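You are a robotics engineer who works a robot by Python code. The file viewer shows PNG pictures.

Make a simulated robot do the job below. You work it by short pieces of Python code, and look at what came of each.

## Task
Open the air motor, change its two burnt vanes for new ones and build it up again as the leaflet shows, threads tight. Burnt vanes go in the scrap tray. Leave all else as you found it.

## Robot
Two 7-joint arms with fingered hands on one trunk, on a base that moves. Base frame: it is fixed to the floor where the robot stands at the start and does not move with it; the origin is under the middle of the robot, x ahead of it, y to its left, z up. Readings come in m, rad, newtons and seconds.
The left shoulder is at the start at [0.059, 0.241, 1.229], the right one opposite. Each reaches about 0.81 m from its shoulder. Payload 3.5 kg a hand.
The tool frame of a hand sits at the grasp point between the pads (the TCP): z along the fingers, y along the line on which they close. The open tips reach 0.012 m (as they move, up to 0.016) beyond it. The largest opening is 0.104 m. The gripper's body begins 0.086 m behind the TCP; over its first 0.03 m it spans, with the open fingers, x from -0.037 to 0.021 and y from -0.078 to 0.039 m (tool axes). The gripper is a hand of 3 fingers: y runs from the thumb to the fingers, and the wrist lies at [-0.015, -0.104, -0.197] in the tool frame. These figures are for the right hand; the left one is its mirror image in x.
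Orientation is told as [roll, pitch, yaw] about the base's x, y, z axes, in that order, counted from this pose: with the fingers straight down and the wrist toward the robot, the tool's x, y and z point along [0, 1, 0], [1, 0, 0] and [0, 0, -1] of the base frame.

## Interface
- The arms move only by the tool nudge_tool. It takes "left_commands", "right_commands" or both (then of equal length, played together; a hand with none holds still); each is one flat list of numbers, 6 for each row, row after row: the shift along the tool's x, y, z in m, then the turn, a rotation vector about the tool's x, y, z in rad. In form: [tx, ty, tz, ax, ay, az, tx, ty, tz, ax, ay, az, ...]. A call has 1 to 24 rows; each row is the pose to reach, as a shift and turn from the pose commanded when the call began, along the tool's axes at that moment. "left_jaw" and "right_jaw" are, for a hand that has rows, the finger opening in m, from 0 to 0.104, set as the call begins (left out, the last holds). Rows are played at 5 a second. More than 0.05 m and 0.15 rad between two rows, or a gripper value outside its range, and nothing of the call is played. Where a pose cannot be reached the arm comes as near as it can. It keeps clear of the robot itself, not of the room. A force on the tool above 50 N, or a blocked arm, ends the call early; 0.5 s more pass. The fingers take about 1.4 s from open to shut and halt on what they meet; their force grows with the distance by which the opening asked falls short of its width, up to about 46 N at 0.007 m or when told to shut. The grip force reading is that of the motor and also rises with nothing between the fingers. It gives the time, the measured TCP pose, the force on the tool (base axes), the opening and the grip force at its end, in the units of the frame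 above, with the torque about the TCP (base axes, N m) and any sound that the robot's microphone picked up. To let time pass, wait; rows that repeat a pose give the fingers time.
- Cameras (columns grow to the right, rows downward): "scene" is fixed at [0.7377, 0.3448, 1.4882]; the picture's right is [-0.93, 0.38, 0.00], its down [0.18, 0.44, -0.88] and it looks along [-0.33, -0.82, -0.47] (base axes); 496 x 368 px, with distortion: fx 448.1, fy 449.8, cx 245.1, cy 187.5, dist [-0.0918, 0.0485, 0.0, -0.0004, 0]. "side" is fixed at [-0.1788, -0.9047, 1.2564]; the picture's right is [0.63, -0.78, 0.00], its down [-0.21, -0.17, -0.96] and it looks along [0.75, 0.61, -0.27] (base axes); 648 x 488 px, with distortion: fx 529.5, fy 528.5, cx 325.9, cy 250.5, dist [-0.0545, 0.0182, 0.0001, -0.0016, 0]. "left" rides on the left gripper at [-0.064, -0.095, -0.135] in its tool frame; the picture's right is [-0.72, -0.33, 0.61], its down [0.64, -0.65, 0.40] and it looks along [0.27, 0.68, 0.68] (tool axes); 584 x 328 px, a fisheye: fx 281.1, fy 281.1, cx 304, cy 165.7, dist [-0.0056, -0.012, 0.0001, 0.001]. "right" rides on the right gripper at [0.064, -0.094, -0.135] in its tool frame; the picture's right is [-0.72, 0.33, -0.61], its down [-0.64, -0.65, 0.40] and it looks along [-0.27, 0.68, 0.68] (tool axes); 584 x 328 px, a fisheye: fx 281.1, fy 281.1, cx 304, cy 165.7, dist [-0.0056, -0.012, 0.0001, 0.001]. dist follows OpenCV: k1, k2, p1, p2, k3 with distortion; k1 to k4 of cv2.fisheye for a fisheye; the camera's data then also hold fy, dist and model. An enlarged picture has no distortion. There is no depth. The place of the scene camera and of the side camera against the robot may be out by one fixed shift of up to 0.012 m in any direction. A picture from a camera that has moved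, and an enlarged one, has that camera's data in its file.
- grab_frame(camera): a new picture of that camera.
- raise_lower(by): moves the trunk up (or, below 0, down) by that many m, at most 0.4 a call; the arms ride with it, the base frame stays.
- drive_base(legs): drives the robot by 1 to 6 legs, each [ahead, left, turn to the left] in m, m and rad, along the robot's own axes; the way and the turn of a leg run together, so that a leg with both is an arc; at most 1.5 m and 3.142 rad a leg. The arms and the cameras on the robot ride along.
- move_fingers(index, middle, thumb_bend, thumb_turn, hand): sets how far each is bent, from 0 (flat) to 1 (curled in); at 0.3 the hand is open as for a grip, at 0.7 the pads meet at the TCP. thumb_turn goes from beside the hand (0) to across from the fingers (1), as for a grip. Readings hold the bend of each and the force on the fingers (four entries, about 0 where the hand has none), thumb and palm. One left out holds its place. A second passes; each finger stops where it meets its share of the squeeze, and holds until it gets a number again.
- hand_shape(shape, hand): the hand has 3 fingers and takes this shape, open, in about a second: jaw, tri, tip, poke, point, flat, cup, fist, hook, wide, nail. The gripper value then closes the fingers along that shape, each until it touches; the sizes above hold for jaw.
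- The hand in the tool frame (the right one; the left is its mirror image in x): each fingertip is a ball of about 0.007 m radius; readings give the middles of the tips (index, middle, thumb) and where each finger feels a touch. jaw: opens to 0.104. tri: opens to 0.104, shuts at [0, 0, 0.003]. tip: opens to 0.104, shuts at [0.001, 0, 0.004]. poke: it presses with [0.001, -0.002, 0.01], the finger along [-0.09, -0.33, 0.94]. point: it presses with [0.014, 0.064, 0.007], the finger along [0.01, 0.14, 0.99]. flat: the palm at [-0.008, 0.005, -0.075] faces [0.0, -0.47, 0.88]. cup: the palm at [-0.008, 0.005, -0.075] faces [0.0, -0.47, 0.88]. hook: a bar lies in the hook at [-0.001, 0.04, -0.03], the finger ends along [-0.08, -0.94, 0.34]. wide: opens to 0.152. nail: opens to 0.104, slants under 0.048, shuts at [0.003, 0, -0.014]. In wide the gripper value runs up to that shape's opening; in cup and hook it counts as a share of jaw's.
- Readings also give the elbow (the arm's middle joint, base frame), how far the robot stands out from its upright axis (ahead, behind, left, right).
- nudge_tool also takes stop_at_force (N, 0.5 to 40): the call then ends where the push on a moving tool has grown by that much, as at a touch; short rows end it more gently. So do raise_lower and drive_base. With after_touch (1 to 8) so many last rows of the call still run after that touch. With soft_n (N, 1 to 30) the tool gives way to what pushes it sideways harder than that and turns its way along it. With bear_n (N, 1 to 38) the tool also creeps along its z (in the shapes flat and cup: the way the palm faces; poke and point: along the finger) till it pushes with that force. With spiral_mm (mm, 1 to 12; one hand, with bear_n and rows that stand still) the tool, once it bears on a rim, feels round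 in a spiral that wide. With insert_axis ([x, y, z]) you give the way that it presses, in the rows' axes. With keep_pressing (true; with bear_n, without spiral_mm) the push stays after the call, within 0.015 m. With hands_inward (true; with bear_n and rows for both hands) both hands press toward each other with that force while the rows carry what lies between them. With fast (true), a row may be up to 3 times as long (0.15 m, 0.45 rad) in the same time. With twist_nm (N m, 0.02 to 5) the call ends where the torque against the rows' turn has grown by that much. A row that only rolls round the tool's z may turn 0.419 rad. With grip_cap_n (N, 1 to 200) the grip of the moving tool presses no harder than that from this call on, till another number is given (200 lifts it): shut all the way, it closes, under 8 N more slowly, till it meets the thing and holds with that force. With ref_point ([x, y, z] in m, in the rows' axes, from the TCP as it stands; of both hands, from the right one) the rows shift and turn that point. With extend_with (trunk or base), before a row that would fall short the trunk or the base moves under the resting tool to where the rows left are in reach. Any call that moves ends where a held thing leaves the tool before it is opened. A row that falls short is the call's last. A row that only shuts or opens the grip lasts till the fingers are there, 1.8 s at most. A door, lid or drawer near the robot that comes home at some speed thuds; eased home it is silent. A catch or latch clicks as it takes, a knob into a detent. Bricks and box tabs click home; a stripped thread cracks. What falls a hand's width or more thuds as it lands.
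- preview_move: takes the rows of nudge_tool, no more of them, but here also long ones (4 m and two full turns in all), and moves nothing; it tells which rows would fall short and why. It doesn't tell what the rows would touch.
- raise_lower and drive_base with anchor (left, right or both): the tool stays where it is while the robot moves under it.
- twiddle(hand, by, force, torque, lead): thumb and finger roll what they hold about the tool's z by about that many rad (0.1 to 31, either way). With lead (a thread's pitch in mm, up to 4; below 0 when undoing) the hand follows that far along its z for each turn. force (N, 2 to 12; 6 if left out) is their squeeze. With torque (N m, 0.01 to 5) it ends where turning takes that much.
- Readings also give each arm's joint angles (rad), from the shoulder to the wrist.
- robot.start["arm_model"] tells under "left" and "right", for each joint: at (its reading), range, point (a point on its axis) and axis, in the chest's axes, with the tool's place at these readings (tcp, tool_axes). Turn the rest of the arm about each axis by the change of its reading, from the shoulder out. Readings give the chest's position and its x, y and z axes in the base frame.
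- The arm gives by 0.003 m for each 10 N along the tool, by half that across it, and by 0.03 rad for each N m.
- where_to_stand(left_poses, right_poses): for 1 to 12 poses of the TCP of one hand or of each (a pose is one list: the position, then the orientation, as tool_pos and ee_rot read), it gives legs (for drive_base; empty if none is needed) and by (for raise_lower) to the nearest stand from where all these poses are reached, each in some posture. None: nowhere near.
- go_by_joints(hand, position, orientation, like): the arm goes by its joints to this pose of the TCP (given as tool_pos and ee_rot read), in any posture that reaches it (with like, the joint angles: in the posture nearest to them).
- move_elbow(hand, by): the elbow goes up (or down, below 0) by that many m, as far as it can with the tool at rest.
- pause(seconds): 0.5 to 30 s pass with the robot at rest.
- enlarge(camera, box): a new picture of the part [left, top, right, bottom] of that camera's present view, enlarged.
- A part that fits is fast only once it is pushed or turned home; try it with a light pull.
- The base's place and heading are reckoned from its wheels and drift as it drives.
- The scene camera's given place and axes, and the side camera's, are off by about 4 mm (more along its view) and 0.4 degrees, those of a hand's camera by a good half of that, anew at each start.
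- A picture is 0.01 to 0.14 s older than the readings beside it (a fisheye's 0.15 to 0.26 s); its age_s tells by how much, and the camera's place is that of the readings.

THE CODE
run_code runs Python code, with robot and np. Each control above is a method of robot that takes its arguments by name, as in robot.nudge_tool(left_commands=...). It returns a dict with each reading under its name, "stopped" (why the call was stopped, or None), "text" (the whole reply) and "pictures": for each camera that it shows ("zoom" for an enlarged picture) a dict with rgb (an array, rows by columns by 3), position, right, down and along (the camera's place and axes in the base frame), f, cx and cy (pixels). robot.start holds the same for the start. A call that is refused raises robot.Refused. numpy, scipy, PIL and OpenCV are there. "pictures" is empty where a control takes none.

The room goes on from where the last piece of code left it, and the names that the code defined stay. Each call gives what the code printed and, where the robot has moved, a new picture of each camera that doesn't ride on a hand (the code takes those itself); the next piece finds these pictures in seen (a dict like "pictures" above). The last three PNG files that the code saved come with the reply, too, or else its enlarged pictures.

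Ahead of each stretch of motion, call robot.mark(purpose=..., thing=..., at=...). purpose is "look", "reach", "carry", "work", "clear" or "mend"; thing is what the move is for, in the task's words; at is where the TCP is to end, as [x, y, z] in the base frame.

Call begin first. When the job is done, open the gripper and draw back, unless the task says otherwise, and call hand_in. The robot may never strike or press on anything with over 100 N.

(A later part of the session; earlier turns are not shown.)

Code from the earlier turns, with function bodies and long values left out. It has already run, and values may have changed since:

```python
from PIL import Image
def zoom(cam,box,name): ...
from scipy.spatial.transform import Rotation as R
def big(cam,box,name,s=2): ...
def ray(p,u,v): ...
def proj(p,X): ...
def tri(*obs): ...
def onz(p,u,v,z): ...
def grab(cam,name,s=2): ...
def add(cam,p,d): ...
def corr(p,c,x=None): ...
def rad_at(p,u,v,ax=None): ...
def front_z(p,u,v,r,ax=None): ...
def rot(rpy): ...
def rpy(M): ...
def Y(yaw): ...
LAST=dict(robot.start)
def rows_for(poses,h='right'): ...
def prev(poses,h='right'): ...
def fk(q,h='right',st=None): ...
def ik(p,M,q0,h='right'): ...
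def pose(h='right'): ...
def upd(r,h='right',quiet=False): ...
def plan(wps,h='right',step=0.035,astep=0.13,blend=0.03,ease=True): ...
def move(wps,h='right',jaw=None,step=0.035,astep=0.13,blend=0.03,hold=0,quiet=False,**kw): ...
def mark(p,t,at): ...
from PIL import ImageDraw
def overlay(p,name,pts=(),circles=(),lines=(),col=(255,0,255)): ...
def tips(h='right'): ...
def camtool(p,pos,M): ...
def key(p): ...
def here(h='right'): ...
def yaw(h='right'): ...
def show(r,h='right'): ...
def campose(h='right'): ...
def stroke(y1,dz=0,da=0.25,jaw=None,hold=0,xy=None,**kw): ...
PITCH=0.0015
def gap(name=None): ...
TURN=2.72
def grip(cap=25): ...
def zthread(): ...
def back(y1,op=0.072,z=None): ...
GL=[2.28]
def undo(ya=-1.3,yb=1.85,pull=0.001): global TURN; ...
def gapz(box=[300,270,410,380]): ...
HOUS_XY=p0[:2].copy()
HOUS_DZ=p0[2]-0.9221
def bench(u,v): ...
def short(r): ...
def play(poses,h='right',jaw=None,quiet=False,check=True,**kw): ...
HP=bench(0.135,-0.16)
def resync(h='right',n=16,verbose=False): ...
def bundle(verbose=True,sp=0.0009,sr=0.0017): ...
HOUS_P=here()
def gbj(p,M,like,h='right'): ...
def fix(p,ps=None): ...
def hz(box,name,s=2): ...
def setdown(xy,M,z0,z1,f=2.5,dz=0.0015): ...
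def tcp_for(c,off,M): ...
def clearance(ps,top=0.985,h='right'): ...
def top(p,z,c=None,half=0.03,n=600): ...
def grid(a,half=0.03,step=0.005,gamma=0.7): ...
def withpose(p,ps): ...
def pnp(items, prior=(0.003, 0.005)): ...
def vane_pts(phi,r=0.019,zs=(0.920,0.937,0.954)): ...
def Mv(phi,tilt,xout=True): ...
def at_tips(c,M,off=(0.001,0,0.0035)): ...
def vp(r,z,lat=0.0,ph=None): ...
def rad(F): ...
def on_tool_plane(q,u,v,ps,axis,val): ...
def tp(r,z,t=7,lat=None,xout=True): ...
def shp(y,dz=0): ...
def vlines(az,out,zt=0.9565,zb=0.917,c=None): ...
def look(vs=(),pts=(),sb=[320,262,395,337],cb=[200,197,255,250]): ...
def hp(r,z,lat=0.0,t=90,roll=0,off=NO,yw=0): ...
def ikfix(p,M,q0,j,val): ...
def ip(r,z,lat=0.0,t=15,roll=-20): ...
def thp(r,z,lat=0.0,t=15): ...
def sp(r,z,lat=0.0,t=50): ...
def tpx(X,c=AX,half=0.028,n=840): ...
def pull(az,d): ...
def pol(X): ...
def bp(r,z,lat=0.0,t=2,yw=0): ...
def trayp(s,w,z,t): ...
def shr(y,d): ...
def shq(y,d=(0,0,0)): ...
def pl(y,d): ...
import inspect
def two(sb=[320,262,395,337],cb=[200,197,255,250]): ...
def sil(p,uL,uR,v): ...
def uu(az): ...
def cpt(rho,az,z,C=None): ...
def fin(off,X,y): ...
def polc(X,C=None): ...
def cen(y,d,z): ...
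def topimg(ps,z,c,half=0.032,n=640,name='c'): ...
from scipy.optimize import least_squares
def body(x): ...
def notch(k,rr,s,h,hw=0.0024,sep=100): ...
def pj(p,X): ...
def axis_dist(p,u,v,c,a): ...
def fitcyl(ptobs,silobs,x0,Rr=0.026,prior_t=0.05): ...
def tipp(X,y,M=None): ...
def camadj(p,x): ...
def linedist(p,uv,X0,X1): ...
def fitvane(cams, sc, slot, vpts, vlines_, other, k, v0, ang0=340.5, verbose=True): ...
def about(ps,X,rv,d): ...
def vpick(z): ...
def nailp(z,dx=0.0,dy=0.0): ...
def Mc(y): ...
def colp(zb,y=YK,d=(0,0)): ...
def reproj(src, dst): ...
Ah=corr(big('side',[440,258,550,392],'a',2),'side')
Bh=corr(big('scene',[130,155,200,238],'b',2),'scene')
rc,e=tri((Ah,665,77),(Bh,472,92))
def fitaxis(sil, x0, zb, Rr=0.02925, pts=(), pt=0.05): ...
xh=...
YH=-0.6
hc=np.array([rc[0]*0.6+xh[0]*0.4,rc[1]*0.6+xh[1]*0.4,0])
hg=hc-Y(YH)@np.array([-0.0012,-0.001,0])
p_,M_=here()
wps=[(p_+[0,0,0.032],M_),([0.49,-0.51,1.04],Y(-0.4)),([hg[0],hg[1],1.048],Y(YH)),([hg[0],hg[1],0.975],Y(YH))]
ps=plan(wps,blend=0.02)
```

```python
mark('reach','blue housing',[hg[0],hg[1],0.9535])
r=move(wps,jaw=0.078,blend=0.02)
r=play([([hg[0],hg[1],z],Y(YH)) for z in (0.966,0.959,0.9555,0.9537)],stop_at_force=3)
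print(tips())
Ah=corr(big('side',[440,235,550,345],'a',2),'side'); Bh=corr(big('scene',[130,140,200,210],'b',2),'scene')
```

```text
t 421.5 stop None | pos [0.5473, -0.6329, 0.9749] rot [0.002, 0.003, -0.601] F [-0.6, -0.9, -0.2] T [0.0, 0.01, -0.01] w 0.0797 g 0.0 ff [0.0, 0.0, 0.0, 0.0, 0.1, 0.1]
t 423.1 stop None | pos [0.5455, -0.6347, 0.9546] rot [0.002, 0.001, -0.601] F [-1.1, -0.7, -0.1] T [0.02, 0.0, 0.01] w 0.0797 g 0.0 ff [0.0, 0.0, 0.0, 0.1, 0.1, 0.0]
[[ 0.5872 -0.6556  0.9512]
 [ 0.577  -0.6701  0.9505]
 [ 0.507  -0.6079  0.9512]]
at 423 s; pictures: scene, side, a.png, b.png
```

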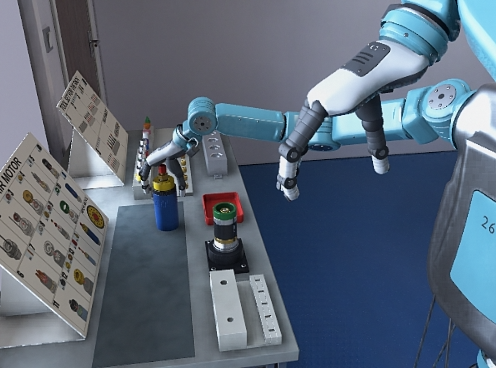

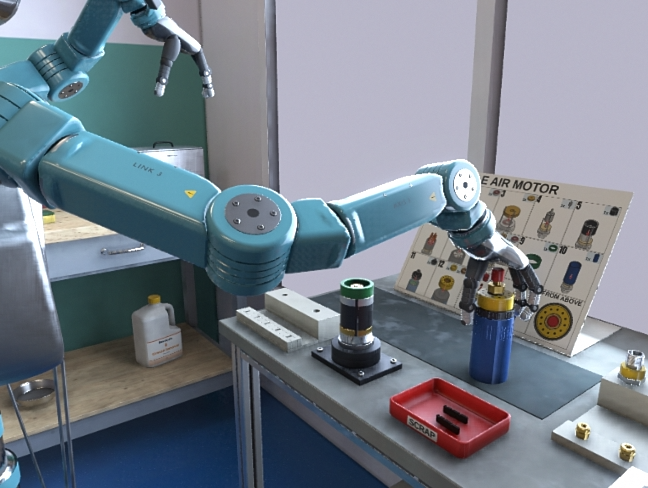

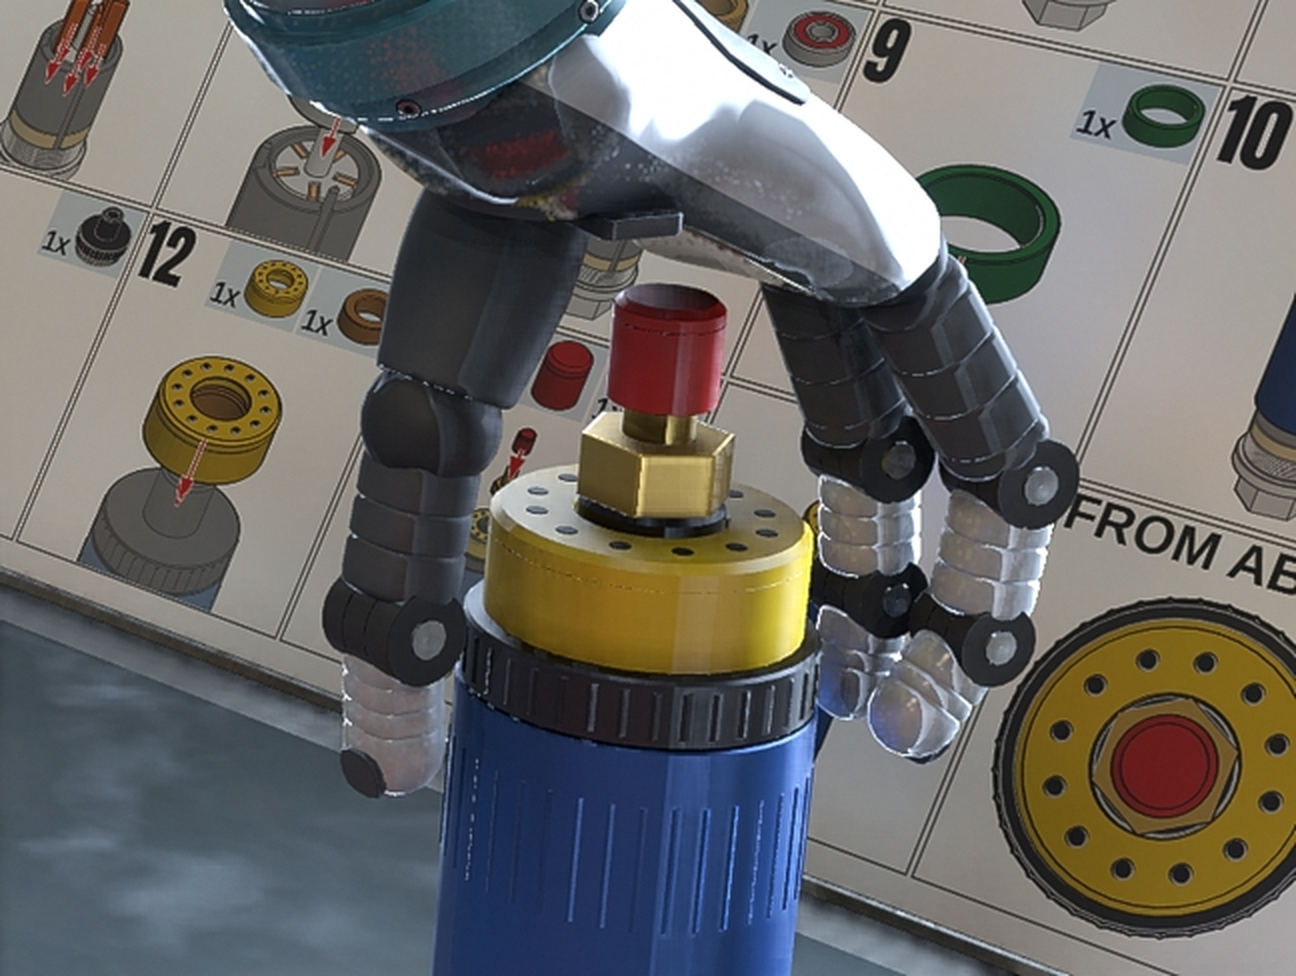

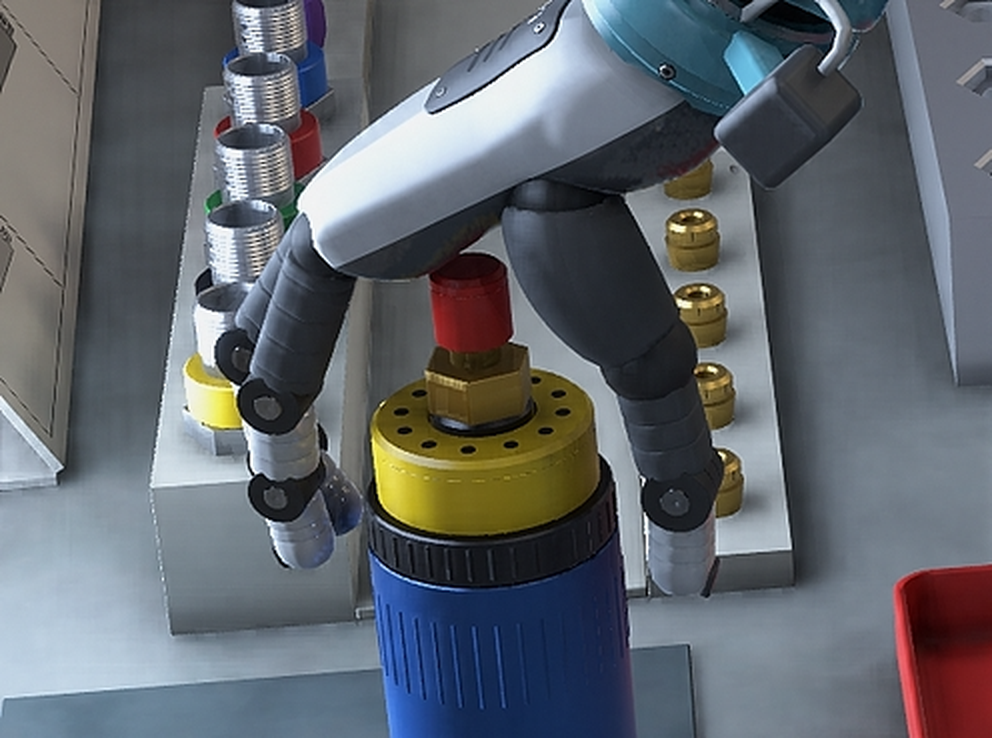

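```python
p_,M_=here(); p_=p_+M_@np.array([0.0005,-0.0008,0.0008])
r=play([(p_,M_)]*3,jaw=0,grip_cap_n=25)
mark('carry','blue housing',[0.4535,-0.4458,1.0])
r=play([(p_+[0,0,dz],M_) for dz in (0.004,0.012)],stop_at_force=9)
Ah=corr(big('side',[440,245,550,392],'a',2),'side'); Bh=corr(big('scene',[130,145,200,238],'b',2),'scene')
```

```text
t 424.1 stop None | pos [0.5454, -0.6337, 0.954] rot [0.002, 0.003, -0.601] F [0.2, -0.22, 0.03] T [-0.02, 0.01, -0.07] w 0.0601 g 0.1 ff [0.1, 0.7, 0.0, 0.0, 0.0, 0.1]
    {'right_touch': [None, [-0.0093, 0.0277, 0.0045], None]}
t 425.2 stop None | pos [0.546, -0.6337, 0.9665] rot [0.004, 0.003, -0.601] F [0.1, -0.3, -4.1] T [-0.05, 0.01, 0.04] w 0.0464 g 25.3 ff [14.8, 9.0, 0.0, 0.1, 23.9, 0.0]
    {'right_touch': [[0.0047, 0.0281, 0.0036], [-0.0094, 0.0262, 0.0042], [0.001, -0.03, 0.0029]]}
at 425 s; pictures: scene, side, a.png, b.png
```

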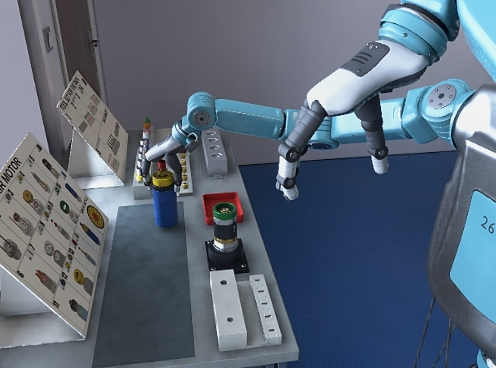

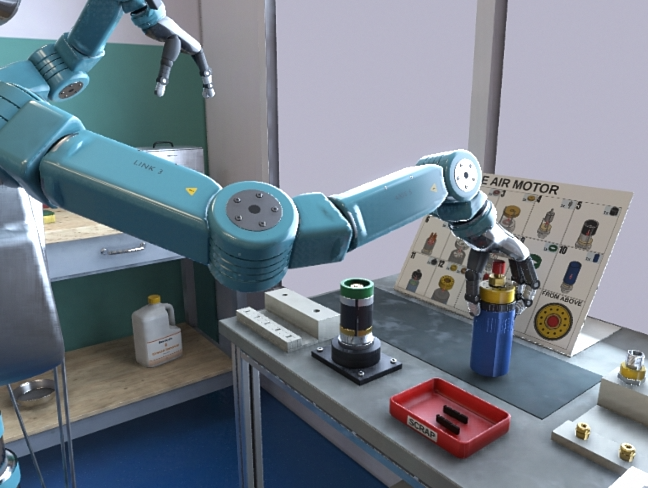

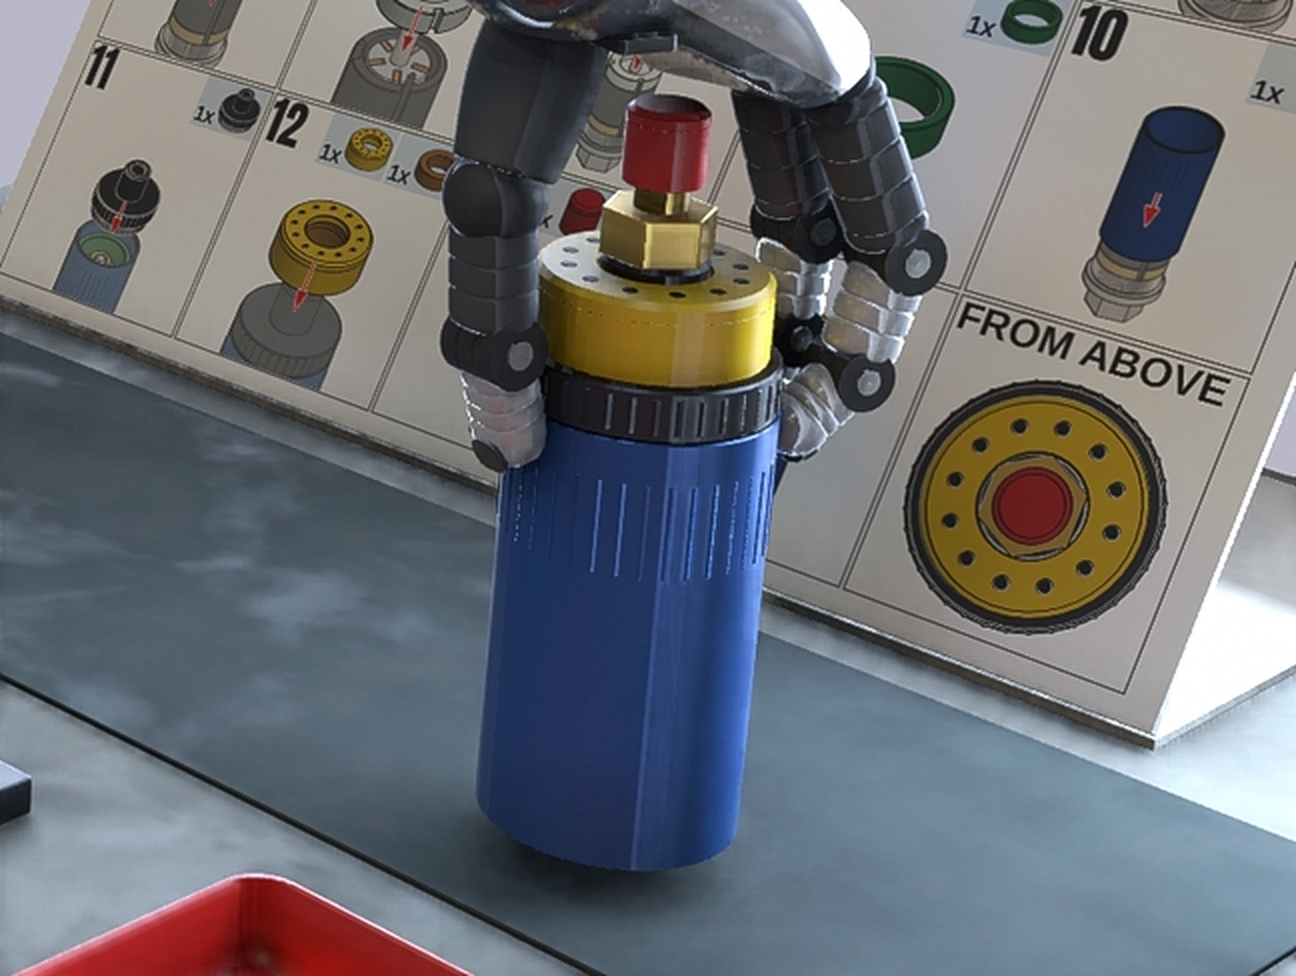

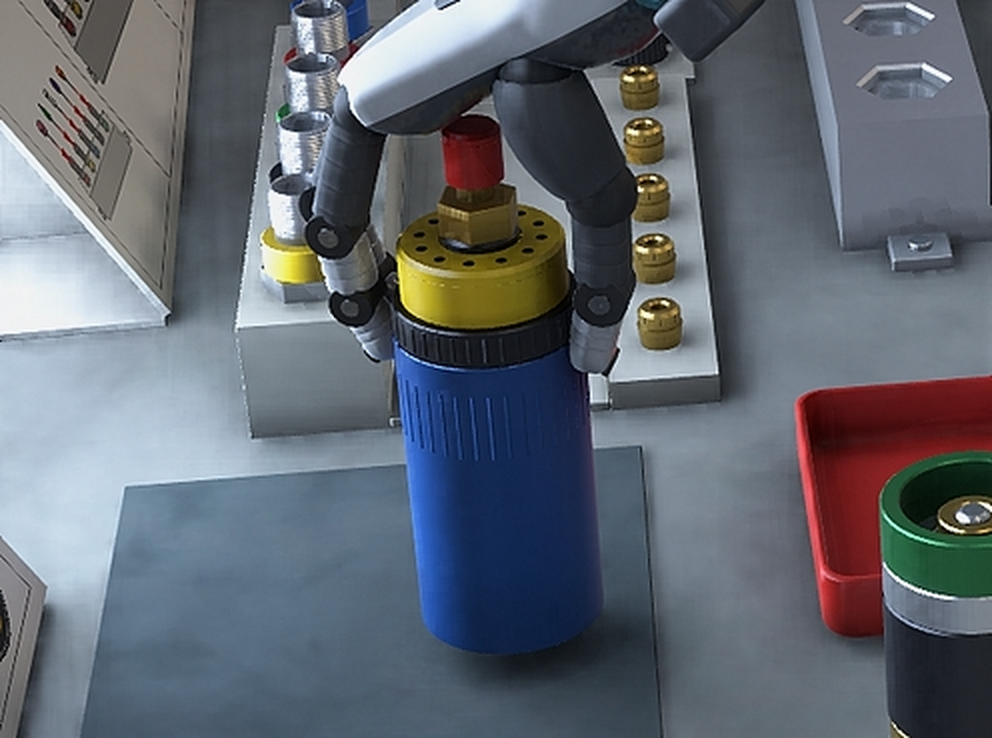

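```python
import inspect
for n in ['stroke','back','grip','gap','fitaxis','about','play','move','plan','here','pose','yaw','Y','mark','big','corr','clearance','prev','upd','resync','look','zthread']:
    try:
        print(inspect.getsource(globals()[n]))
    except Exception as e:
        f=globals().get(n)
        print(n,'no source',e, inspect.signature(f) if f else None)
print(here(), yaw())
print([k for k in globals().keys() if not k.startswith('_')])
```

```text
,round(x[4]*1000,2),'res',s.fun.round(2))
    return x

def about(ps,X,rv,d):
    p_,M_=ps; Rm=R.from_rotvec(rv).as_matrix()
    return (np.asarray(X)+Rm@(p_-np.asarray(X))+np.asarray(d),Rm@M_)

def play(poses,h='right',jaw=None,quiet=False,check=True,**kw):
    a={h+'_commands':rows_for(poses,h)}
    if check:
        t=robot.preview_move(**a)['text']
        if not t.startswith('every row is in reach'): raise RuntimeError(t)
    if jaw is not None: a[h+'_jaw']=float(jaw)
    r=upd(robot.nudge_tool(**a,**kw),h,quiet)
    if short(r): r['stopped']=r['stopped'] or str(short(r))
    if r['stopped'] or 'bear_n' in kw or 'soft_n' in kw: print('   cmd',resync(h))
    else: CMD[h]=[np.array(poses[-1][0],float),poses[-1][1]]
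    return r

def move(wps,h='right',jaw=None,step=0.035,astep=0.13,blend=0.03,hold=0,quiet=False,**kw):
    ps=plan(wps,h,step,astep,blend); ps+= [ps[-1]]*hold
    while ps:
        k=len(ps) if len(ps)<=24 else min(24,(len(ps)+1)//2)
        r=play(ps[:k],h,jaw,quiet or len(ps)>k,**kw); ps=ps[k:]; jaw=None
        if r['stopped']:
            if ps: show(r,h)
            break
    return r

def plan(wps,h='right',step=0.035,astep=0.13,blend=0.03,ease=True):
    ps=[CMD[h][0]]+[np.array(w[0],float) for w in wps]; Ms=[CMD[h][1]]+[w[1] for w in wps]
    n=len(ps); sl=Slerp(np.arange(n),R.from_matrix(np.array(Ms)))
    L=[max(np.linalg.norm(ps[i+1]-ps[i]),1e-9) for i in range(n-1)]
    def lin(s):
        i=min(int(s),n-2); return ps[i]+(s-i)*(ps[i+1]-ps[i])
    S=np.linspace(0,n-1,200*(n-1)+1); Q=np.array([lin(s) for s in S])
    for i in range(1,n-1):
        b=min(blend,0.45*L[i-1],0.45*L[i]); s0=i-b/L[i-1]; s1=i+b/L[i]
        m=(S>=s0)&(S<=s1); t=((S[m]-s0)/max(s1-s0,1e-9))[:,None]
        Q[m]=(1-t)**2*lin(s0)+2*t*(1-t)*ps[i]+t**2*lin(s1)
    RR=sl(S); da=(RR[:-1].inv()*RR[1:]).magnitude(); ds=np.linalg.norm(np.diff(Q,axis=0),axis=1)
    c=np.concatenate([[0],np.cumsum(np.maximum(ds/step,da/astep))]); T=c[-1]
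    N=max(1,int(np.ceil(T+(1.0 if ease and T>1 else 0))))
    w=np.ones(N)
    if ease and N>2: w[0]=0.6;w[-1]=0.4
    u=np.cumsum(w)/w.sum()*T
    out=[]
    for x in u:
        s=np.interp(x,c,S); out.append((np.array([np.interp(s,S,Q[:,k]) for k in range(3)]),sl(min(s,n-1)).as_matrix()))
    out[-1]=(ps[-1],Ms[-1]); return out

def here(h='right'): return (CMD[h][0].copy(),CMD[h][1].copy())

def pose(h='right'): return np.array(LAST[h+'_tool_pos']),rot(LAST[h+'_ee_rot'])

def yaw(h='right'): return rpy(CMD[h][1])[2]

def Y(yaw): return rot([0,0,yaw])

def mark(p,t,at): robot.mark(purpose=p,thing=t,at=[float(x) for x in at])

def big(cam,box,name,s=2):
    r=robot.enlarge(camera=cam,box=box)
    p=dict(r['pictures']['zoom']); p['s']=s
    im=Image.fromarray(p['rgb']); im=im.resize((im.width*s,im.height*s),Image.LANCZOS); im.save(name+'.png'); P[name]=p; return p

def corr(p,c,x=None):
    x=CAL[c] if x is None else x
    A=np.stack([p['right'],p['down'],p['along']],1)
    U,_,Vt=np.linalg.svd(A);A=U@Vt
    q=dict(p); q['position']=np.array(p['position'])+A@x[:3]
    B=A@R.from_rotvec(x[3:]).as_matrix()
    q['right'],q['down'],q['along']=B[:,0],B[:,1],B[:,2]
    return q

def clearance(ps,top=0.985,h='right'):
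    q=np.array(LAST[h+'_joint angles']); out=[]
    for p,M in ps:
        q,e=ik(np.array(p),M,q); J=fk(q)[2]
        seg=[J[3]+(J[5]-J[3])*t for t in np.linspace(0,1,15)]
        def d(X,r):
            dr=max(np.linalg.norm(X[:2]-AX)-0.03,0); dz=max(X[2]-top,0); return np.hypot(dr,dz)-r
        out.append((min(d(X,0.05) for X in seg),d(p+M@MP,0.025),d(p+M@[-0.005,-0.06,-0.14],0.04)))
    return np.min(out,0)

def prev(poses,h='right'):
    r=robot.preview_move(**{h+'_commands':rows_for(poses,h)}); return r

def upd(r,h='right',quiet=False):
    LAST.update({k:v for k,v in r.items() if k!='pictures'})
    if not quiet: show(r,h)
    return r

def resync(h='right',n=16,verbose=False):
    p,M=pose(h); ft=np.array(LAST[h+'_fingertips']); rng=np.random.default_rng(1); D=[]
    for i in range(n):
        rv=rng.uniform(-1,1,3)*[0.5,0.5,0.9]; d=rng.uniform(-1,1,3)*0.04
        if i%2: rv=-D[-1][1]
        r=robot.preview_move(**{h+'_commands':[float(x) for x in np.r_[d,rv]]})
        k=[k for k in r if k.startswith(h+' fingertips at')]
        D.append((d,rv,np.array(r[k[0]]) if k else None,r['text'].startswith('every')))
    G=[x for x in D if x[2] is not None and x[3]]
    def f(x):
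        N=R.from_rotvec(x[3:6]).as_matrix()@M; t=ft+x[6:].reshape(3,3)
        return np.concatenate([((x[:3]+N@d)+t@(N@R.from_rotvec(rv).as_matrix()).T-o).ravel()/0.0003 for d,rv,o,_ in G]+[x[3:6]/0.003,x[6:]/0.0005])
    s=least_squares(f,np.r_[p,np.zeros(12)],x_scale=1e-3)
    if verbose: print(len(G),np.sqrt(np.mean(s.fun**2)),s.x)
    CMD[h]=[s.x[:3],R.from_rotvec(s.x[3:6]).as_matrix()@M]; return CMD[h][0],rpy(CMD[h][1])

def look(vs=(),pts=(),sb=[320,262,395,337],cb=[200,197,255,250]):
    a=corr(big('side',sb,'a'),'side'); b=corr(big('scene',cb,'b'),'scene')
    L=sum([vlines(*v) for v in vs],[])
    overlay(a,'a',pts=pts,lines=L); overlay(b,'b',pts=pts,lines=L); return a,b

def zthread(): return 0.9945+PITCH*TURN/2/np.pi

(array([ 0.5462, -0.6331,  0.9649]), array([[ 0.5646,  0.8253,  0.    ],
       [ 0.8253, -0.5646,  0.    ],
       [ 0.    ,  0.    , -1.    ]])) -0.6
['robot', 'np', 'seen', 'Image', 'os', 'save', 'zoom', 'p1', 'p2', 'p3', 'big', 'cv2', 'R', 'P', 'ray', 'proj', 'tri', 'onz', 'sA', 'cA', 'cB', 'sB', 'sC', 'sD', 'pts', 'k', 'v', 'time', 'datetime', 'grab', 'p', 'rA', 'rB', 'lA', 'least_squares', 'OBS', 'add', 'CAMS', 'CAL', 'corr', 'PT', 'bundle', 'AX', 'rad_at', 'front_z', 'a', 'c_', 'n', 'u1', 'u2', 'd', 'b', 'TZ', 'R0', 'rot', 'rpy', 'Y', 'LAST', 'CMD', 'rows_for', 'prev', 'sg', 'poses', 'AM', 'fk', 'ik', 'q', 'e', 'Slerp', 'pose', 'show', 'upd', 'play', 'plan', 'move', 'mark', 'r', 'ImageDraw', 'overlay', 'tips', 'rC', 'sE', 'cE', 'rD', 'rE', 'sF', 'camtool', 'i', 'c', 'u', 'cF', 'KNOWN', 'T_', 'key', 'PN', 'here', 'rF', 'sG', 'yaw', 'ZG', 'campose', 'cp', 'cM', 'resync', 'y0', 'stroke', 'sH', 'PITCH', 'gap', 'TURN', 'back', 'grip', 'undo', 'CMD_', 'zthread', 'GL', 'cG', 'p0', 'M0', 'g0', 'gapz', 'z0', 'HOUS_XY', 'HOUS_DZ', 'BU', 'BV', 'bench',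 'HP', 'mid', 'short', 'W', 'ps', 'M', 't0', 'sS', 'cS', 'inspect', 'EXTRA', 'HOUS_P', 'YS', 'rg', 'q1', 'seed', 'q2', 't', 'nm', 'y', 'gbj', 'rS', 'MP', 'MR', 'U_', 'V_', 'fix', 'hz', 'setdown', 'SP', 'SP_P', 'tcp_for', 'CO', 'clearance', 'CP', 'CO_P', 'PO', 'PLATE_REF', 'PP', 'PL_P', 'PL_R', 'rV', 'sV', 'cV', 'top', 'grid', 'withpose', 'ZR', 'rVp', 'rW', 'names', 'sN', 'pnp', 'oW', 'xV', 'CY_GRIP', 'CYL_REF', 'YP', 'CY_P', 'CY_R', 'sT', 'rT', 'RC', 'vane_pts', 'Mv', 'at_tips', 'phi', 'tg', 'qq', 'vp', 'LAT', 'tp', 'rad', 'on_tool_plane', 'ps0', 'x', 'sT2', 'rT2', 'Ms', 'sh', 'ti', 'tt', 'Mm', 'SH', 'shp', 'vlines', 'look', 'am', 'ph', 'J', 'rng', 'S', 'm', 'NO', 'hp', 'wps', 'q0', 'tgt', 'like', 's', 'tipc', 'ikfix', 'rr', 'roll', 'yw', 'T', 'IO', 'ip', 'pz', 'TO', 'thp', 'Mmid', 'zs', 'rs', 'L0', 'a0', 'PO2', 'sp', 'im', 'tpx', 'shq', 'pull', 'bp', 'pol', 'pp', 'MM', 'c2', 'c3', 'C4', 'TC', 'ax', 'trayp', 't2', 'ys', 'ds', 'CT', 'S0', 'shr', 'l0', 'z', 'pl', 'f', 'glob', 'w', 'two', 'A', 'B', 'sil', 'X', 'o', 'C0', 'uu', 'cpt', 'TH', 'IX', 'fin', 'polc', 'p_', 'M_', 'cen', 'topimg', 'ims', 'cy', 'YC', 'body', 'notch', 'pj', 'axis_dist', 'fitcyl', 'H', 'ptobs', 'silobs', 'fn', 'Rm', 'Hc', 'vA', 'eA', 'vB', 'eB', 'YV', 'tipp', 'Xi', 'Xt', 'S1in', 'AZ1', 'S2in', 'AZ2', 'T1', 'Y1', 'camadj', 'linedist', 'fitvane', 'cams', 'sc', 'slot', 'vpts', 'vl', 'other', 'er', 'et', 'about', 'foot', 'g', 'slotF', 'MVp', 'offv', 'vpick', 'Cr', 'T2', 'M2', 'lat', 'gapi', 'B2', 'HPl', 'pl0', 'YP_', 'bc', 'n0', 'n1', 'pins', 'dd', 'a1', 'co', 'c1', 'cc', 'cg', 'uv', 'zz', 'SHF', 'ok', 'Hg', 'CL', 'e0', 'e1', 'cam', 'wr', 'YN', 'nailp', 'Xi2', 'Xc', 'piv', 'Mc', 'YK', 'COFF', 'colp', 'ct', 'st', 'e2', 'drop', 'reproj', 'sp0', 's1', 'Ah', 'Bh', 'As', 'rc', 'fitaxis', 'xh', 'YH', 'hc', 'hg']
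at 425 s; pictures: none, as the robot has not moved
```

```python
p_,M_=pose(); print(p_,rpy(M_), LAST.get('right_fingertips'))
import numpy as np
s0=grab('side') if False else None
rs=robot.grab_frame(camera='side'); rc_=robot.grab_frame(camera='scene')
ps_=dict(rs['pictures']['side']); pc_=dict(rc_['pictures']['scene'])
Image.fromarray(ps_['rgb']).resize((1296,976),Image.LANCZOS).save('full_side.png')
for nm,pp_ in (('Ah',Ah),('Bh',Bh)):
    print(nm,pp_['rgb'].shape,pp_['s'],[pj(pp_,[0.5446,-0.6351,z]).round() for z in (0.863,0.95,1.037)])
overlay(Ah,'a',circles=[((0.5446,-0.6351,z),0.0299) for z in (0.862,)],pts=[(0.5446,-0.6351,1.036)])
overlay(Bh,'b',circles=[((0.5446,-0.6351,z),0.0299) for z in (0.862,)],pts=[(0.5446,-0.6351,1.036)])
```

```text
[ 0.546  -0.6337  0.9665] [ 0.004  0.003 -0.601] [[0.0061, 0.0317, 0.0034], [-0.0125, 0.0309, 0.004], [-0.0004, -0.0345, 0.0031]]
Ah (488, 648, 3) 2 [array([605., 812.]), array([637., 469.]), array([672., 104.])]
Bh (369, 496, 3) 2 [array([519., 602.]), array([496., 371.]), array([472., 122.])]
at 425 s; pictures: full_side.png, a.png, b.png
```

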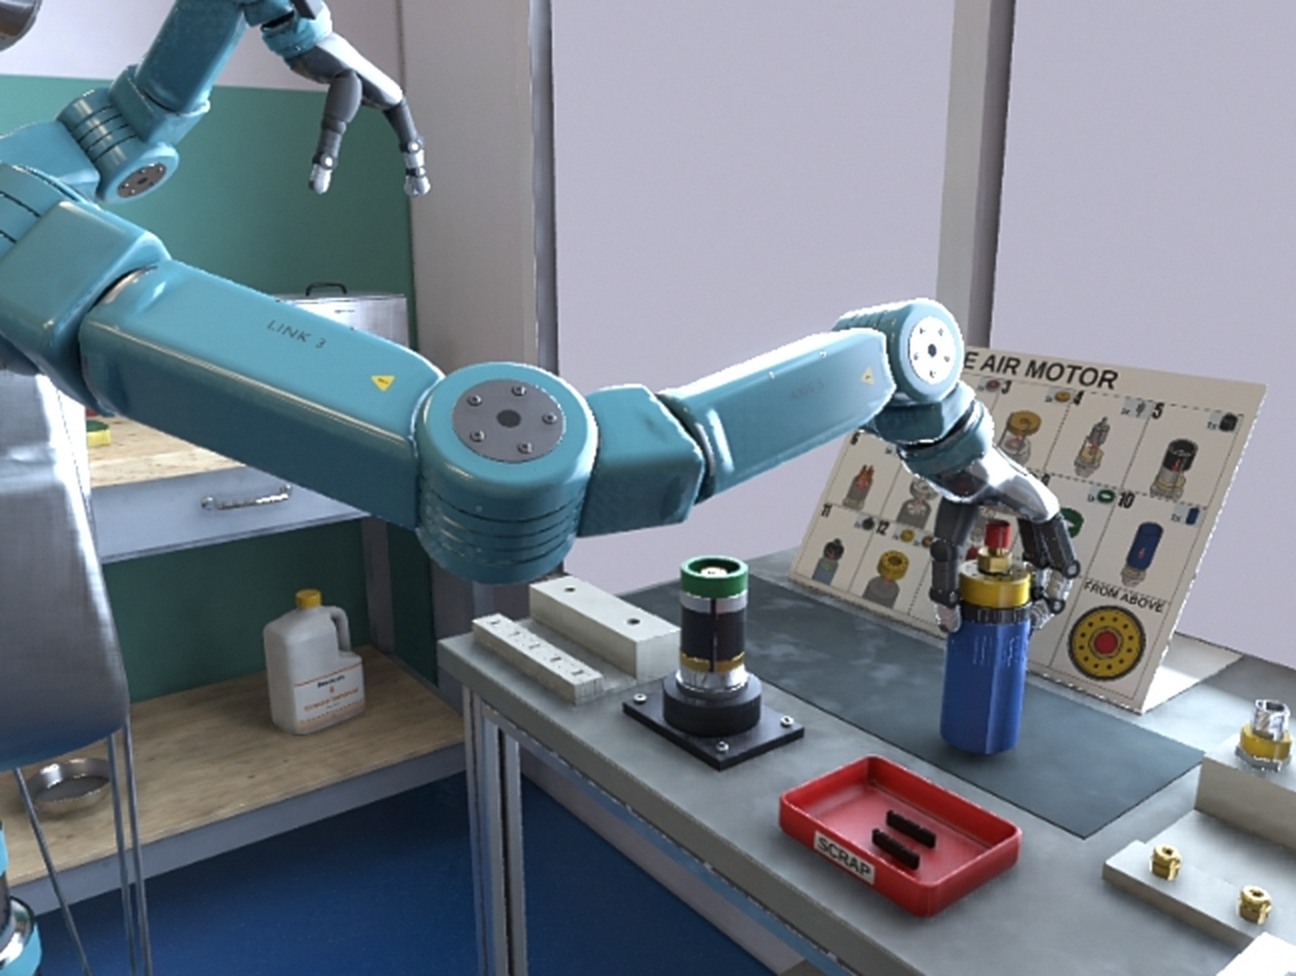

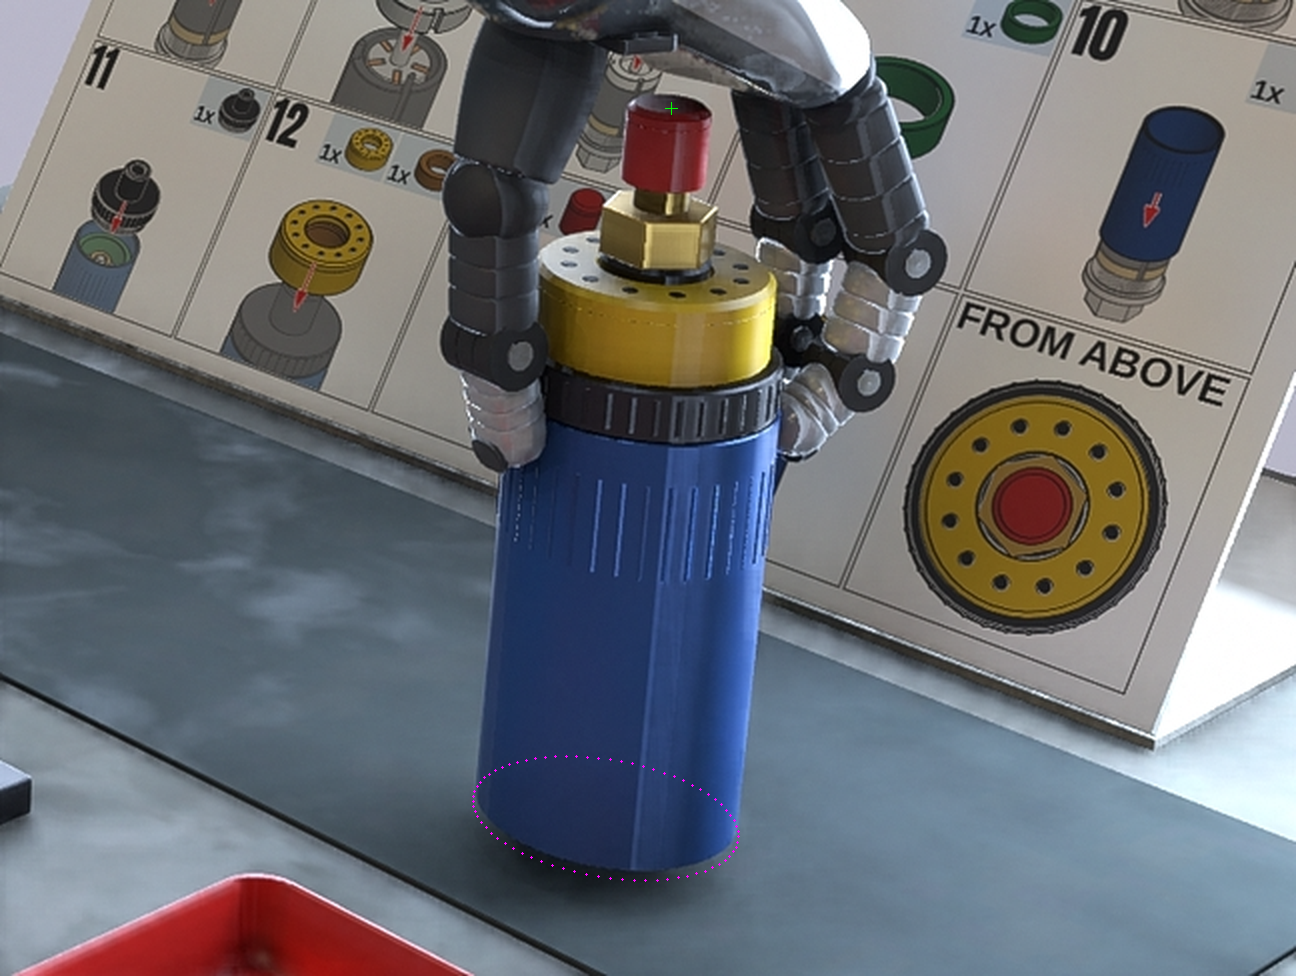

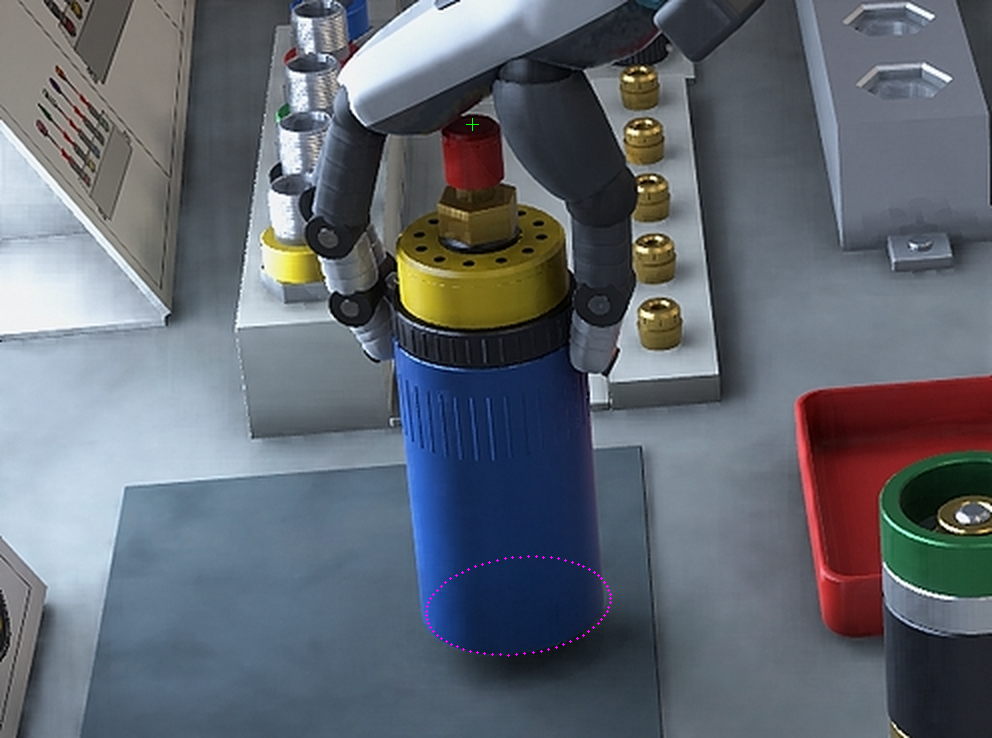

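```python
from scipy.ndimage import map_coordinates, gaussian_filter
def edges(p,c,a,Rr,hs,w=14):
    """silhouette edge points of a cylinder (foot c, axis a) in zoom picture p"""
    img=gaussian_filter(p['rgb'].astype(float),(0.7,0.7,0)); s=p['s']; out=[]
    o=np.array(p['position'])
    for h in hs:
        X=np.asarray(c)+a*h; n=np.cross(X-o,a); n/=np.linalg.norm(n)
        for sg_ in (-1,1):
            u0=pj(p,X+sg_*n*Rr); t=pj(p,X+sg_*n*Rr+a*0.005)-u0; t/=np.linalg.norm(t)
            nn=pj(p,X+sg_*n*(Rr+0.003))-u0; nn-=t*(nn@t); nn/=np.linalg.norm(nn)
            ks=np.arange(-w,w+0.01,0.5); prof=0
            for j in (-6,-3,0,3,6):
                U=(u0+t*j+ks[:,None]*nn+0.5)/s-0.5
                prof=prof+np.stack([map_coordinates(img[...,ch],[U[:,1],U[:,0]],order=1,mode='nearest') for ch in range(3)],1)/5
            chrom=(prof[:,2]-prof[:,1])/(prof.sum(1)+30)
            g=-np.gradient(chrom); i=int(np.argmax(g)); 
            lo,hi=max(i-4,0),min(i+5,len(ks)); ww=np.clip(g[lo:hi],0,None)
            k=(ks[lo:hi]*ww).sum()/max(ww.sum(),1e-9)
            out.append((p,*(u0+k*nn),g[i],k))
    return out
def fithous(A,B,c0,a0=np.array([0,0,1.]),hs=(0.006,0.018,0.03,0.042,0.054,0.064),Rr=0.0293,w=14,names=('a','b')):
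    c=np.array(c0,float); a=a0
    for it in range(3):
        E=edges(A,c,a,Rr,hs,w if it==0 else 8)+edges(B,c,a,Rr,hs,w if it==0 else 6)
        def f(x):
            cc=np.array([x[0],x[1],c0[2]]); aa=R.from_rotvec([x[2],x[3],0]).apply([0,0,1.])
            return [(abs(axis_dist(p,u,v,cc,aa))-x[4])*1000 for p,u,v,g,k in E]
        s=least_squares(f,[c[0],c[1],0,0,Rr],x_scale=[.001,.001,.01,.01,.001],loss='soft_l1',f_scale=0.2); x=s.x
        c=np.array([x[0],x[1],c0[2]]); a=R.from_rotvec([x[2],x[3],0]).apply([0,0,1.]); Rr=x[4]
    print('foot',c.round(4),'tilt deg',np.degrees(x[2:4]).round(2),'R',round(Rr*1000,2),'res',s.fun.round(1))
    for p,nm in zip((A,B),names):
        im=Image.fromarray(p['rgb']); sc_=p['s']; im=im.resize((im.width*sc_,im.height*sc_),Image.LANCZOS); d=ImageDraw.Draw(im)
        for q_,u,v,g,k in E:
            if q_ is p: d.ellipse([u-2,v-2,u+2,v+2],fill=(0,255,0))
        e1_=np.cross(a,[1,0,0]); e1_/=np.linalg.norm(e1_); e2_=np.cross(a,e1_)
        for t in np.linspace(0,2*np.pi,49):
            u,v=pj(p,c+Rr*(np.cos(t)*e1_+np.sin(t)*e2_)); d.ellipse([u-1,v-1,u+1,v+1],fill=(255,0,255))
        u,v=pj(p,c+a*0.174); d.line([u-6,v,u+6,v],fill=(0,255,0)); d.line([u,v-6,u,v+6],fill=(0,255,0))
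        im.save(nm+'.png')
    return c,a,x
hc0,ha0,hx0=fithous(Ah,Bh,(0.545,-0.634,0.8635))
```

```text
foot [ 0.5469 -0.6341  0.8635] tilt deg [ 0.62 -0.54] R 29.2 res [ 0.2  0.4  0.   0.   0.2 -0.4  0.   0.5  0.1  0.2  0.2  0.1 -0.3  0.1  0.7 -0.3 -0.5 -0.3 -0.2 -0.2 -0.4  0.   0.  -0.1]
at 425 s; pictures: a.png, b.png
```

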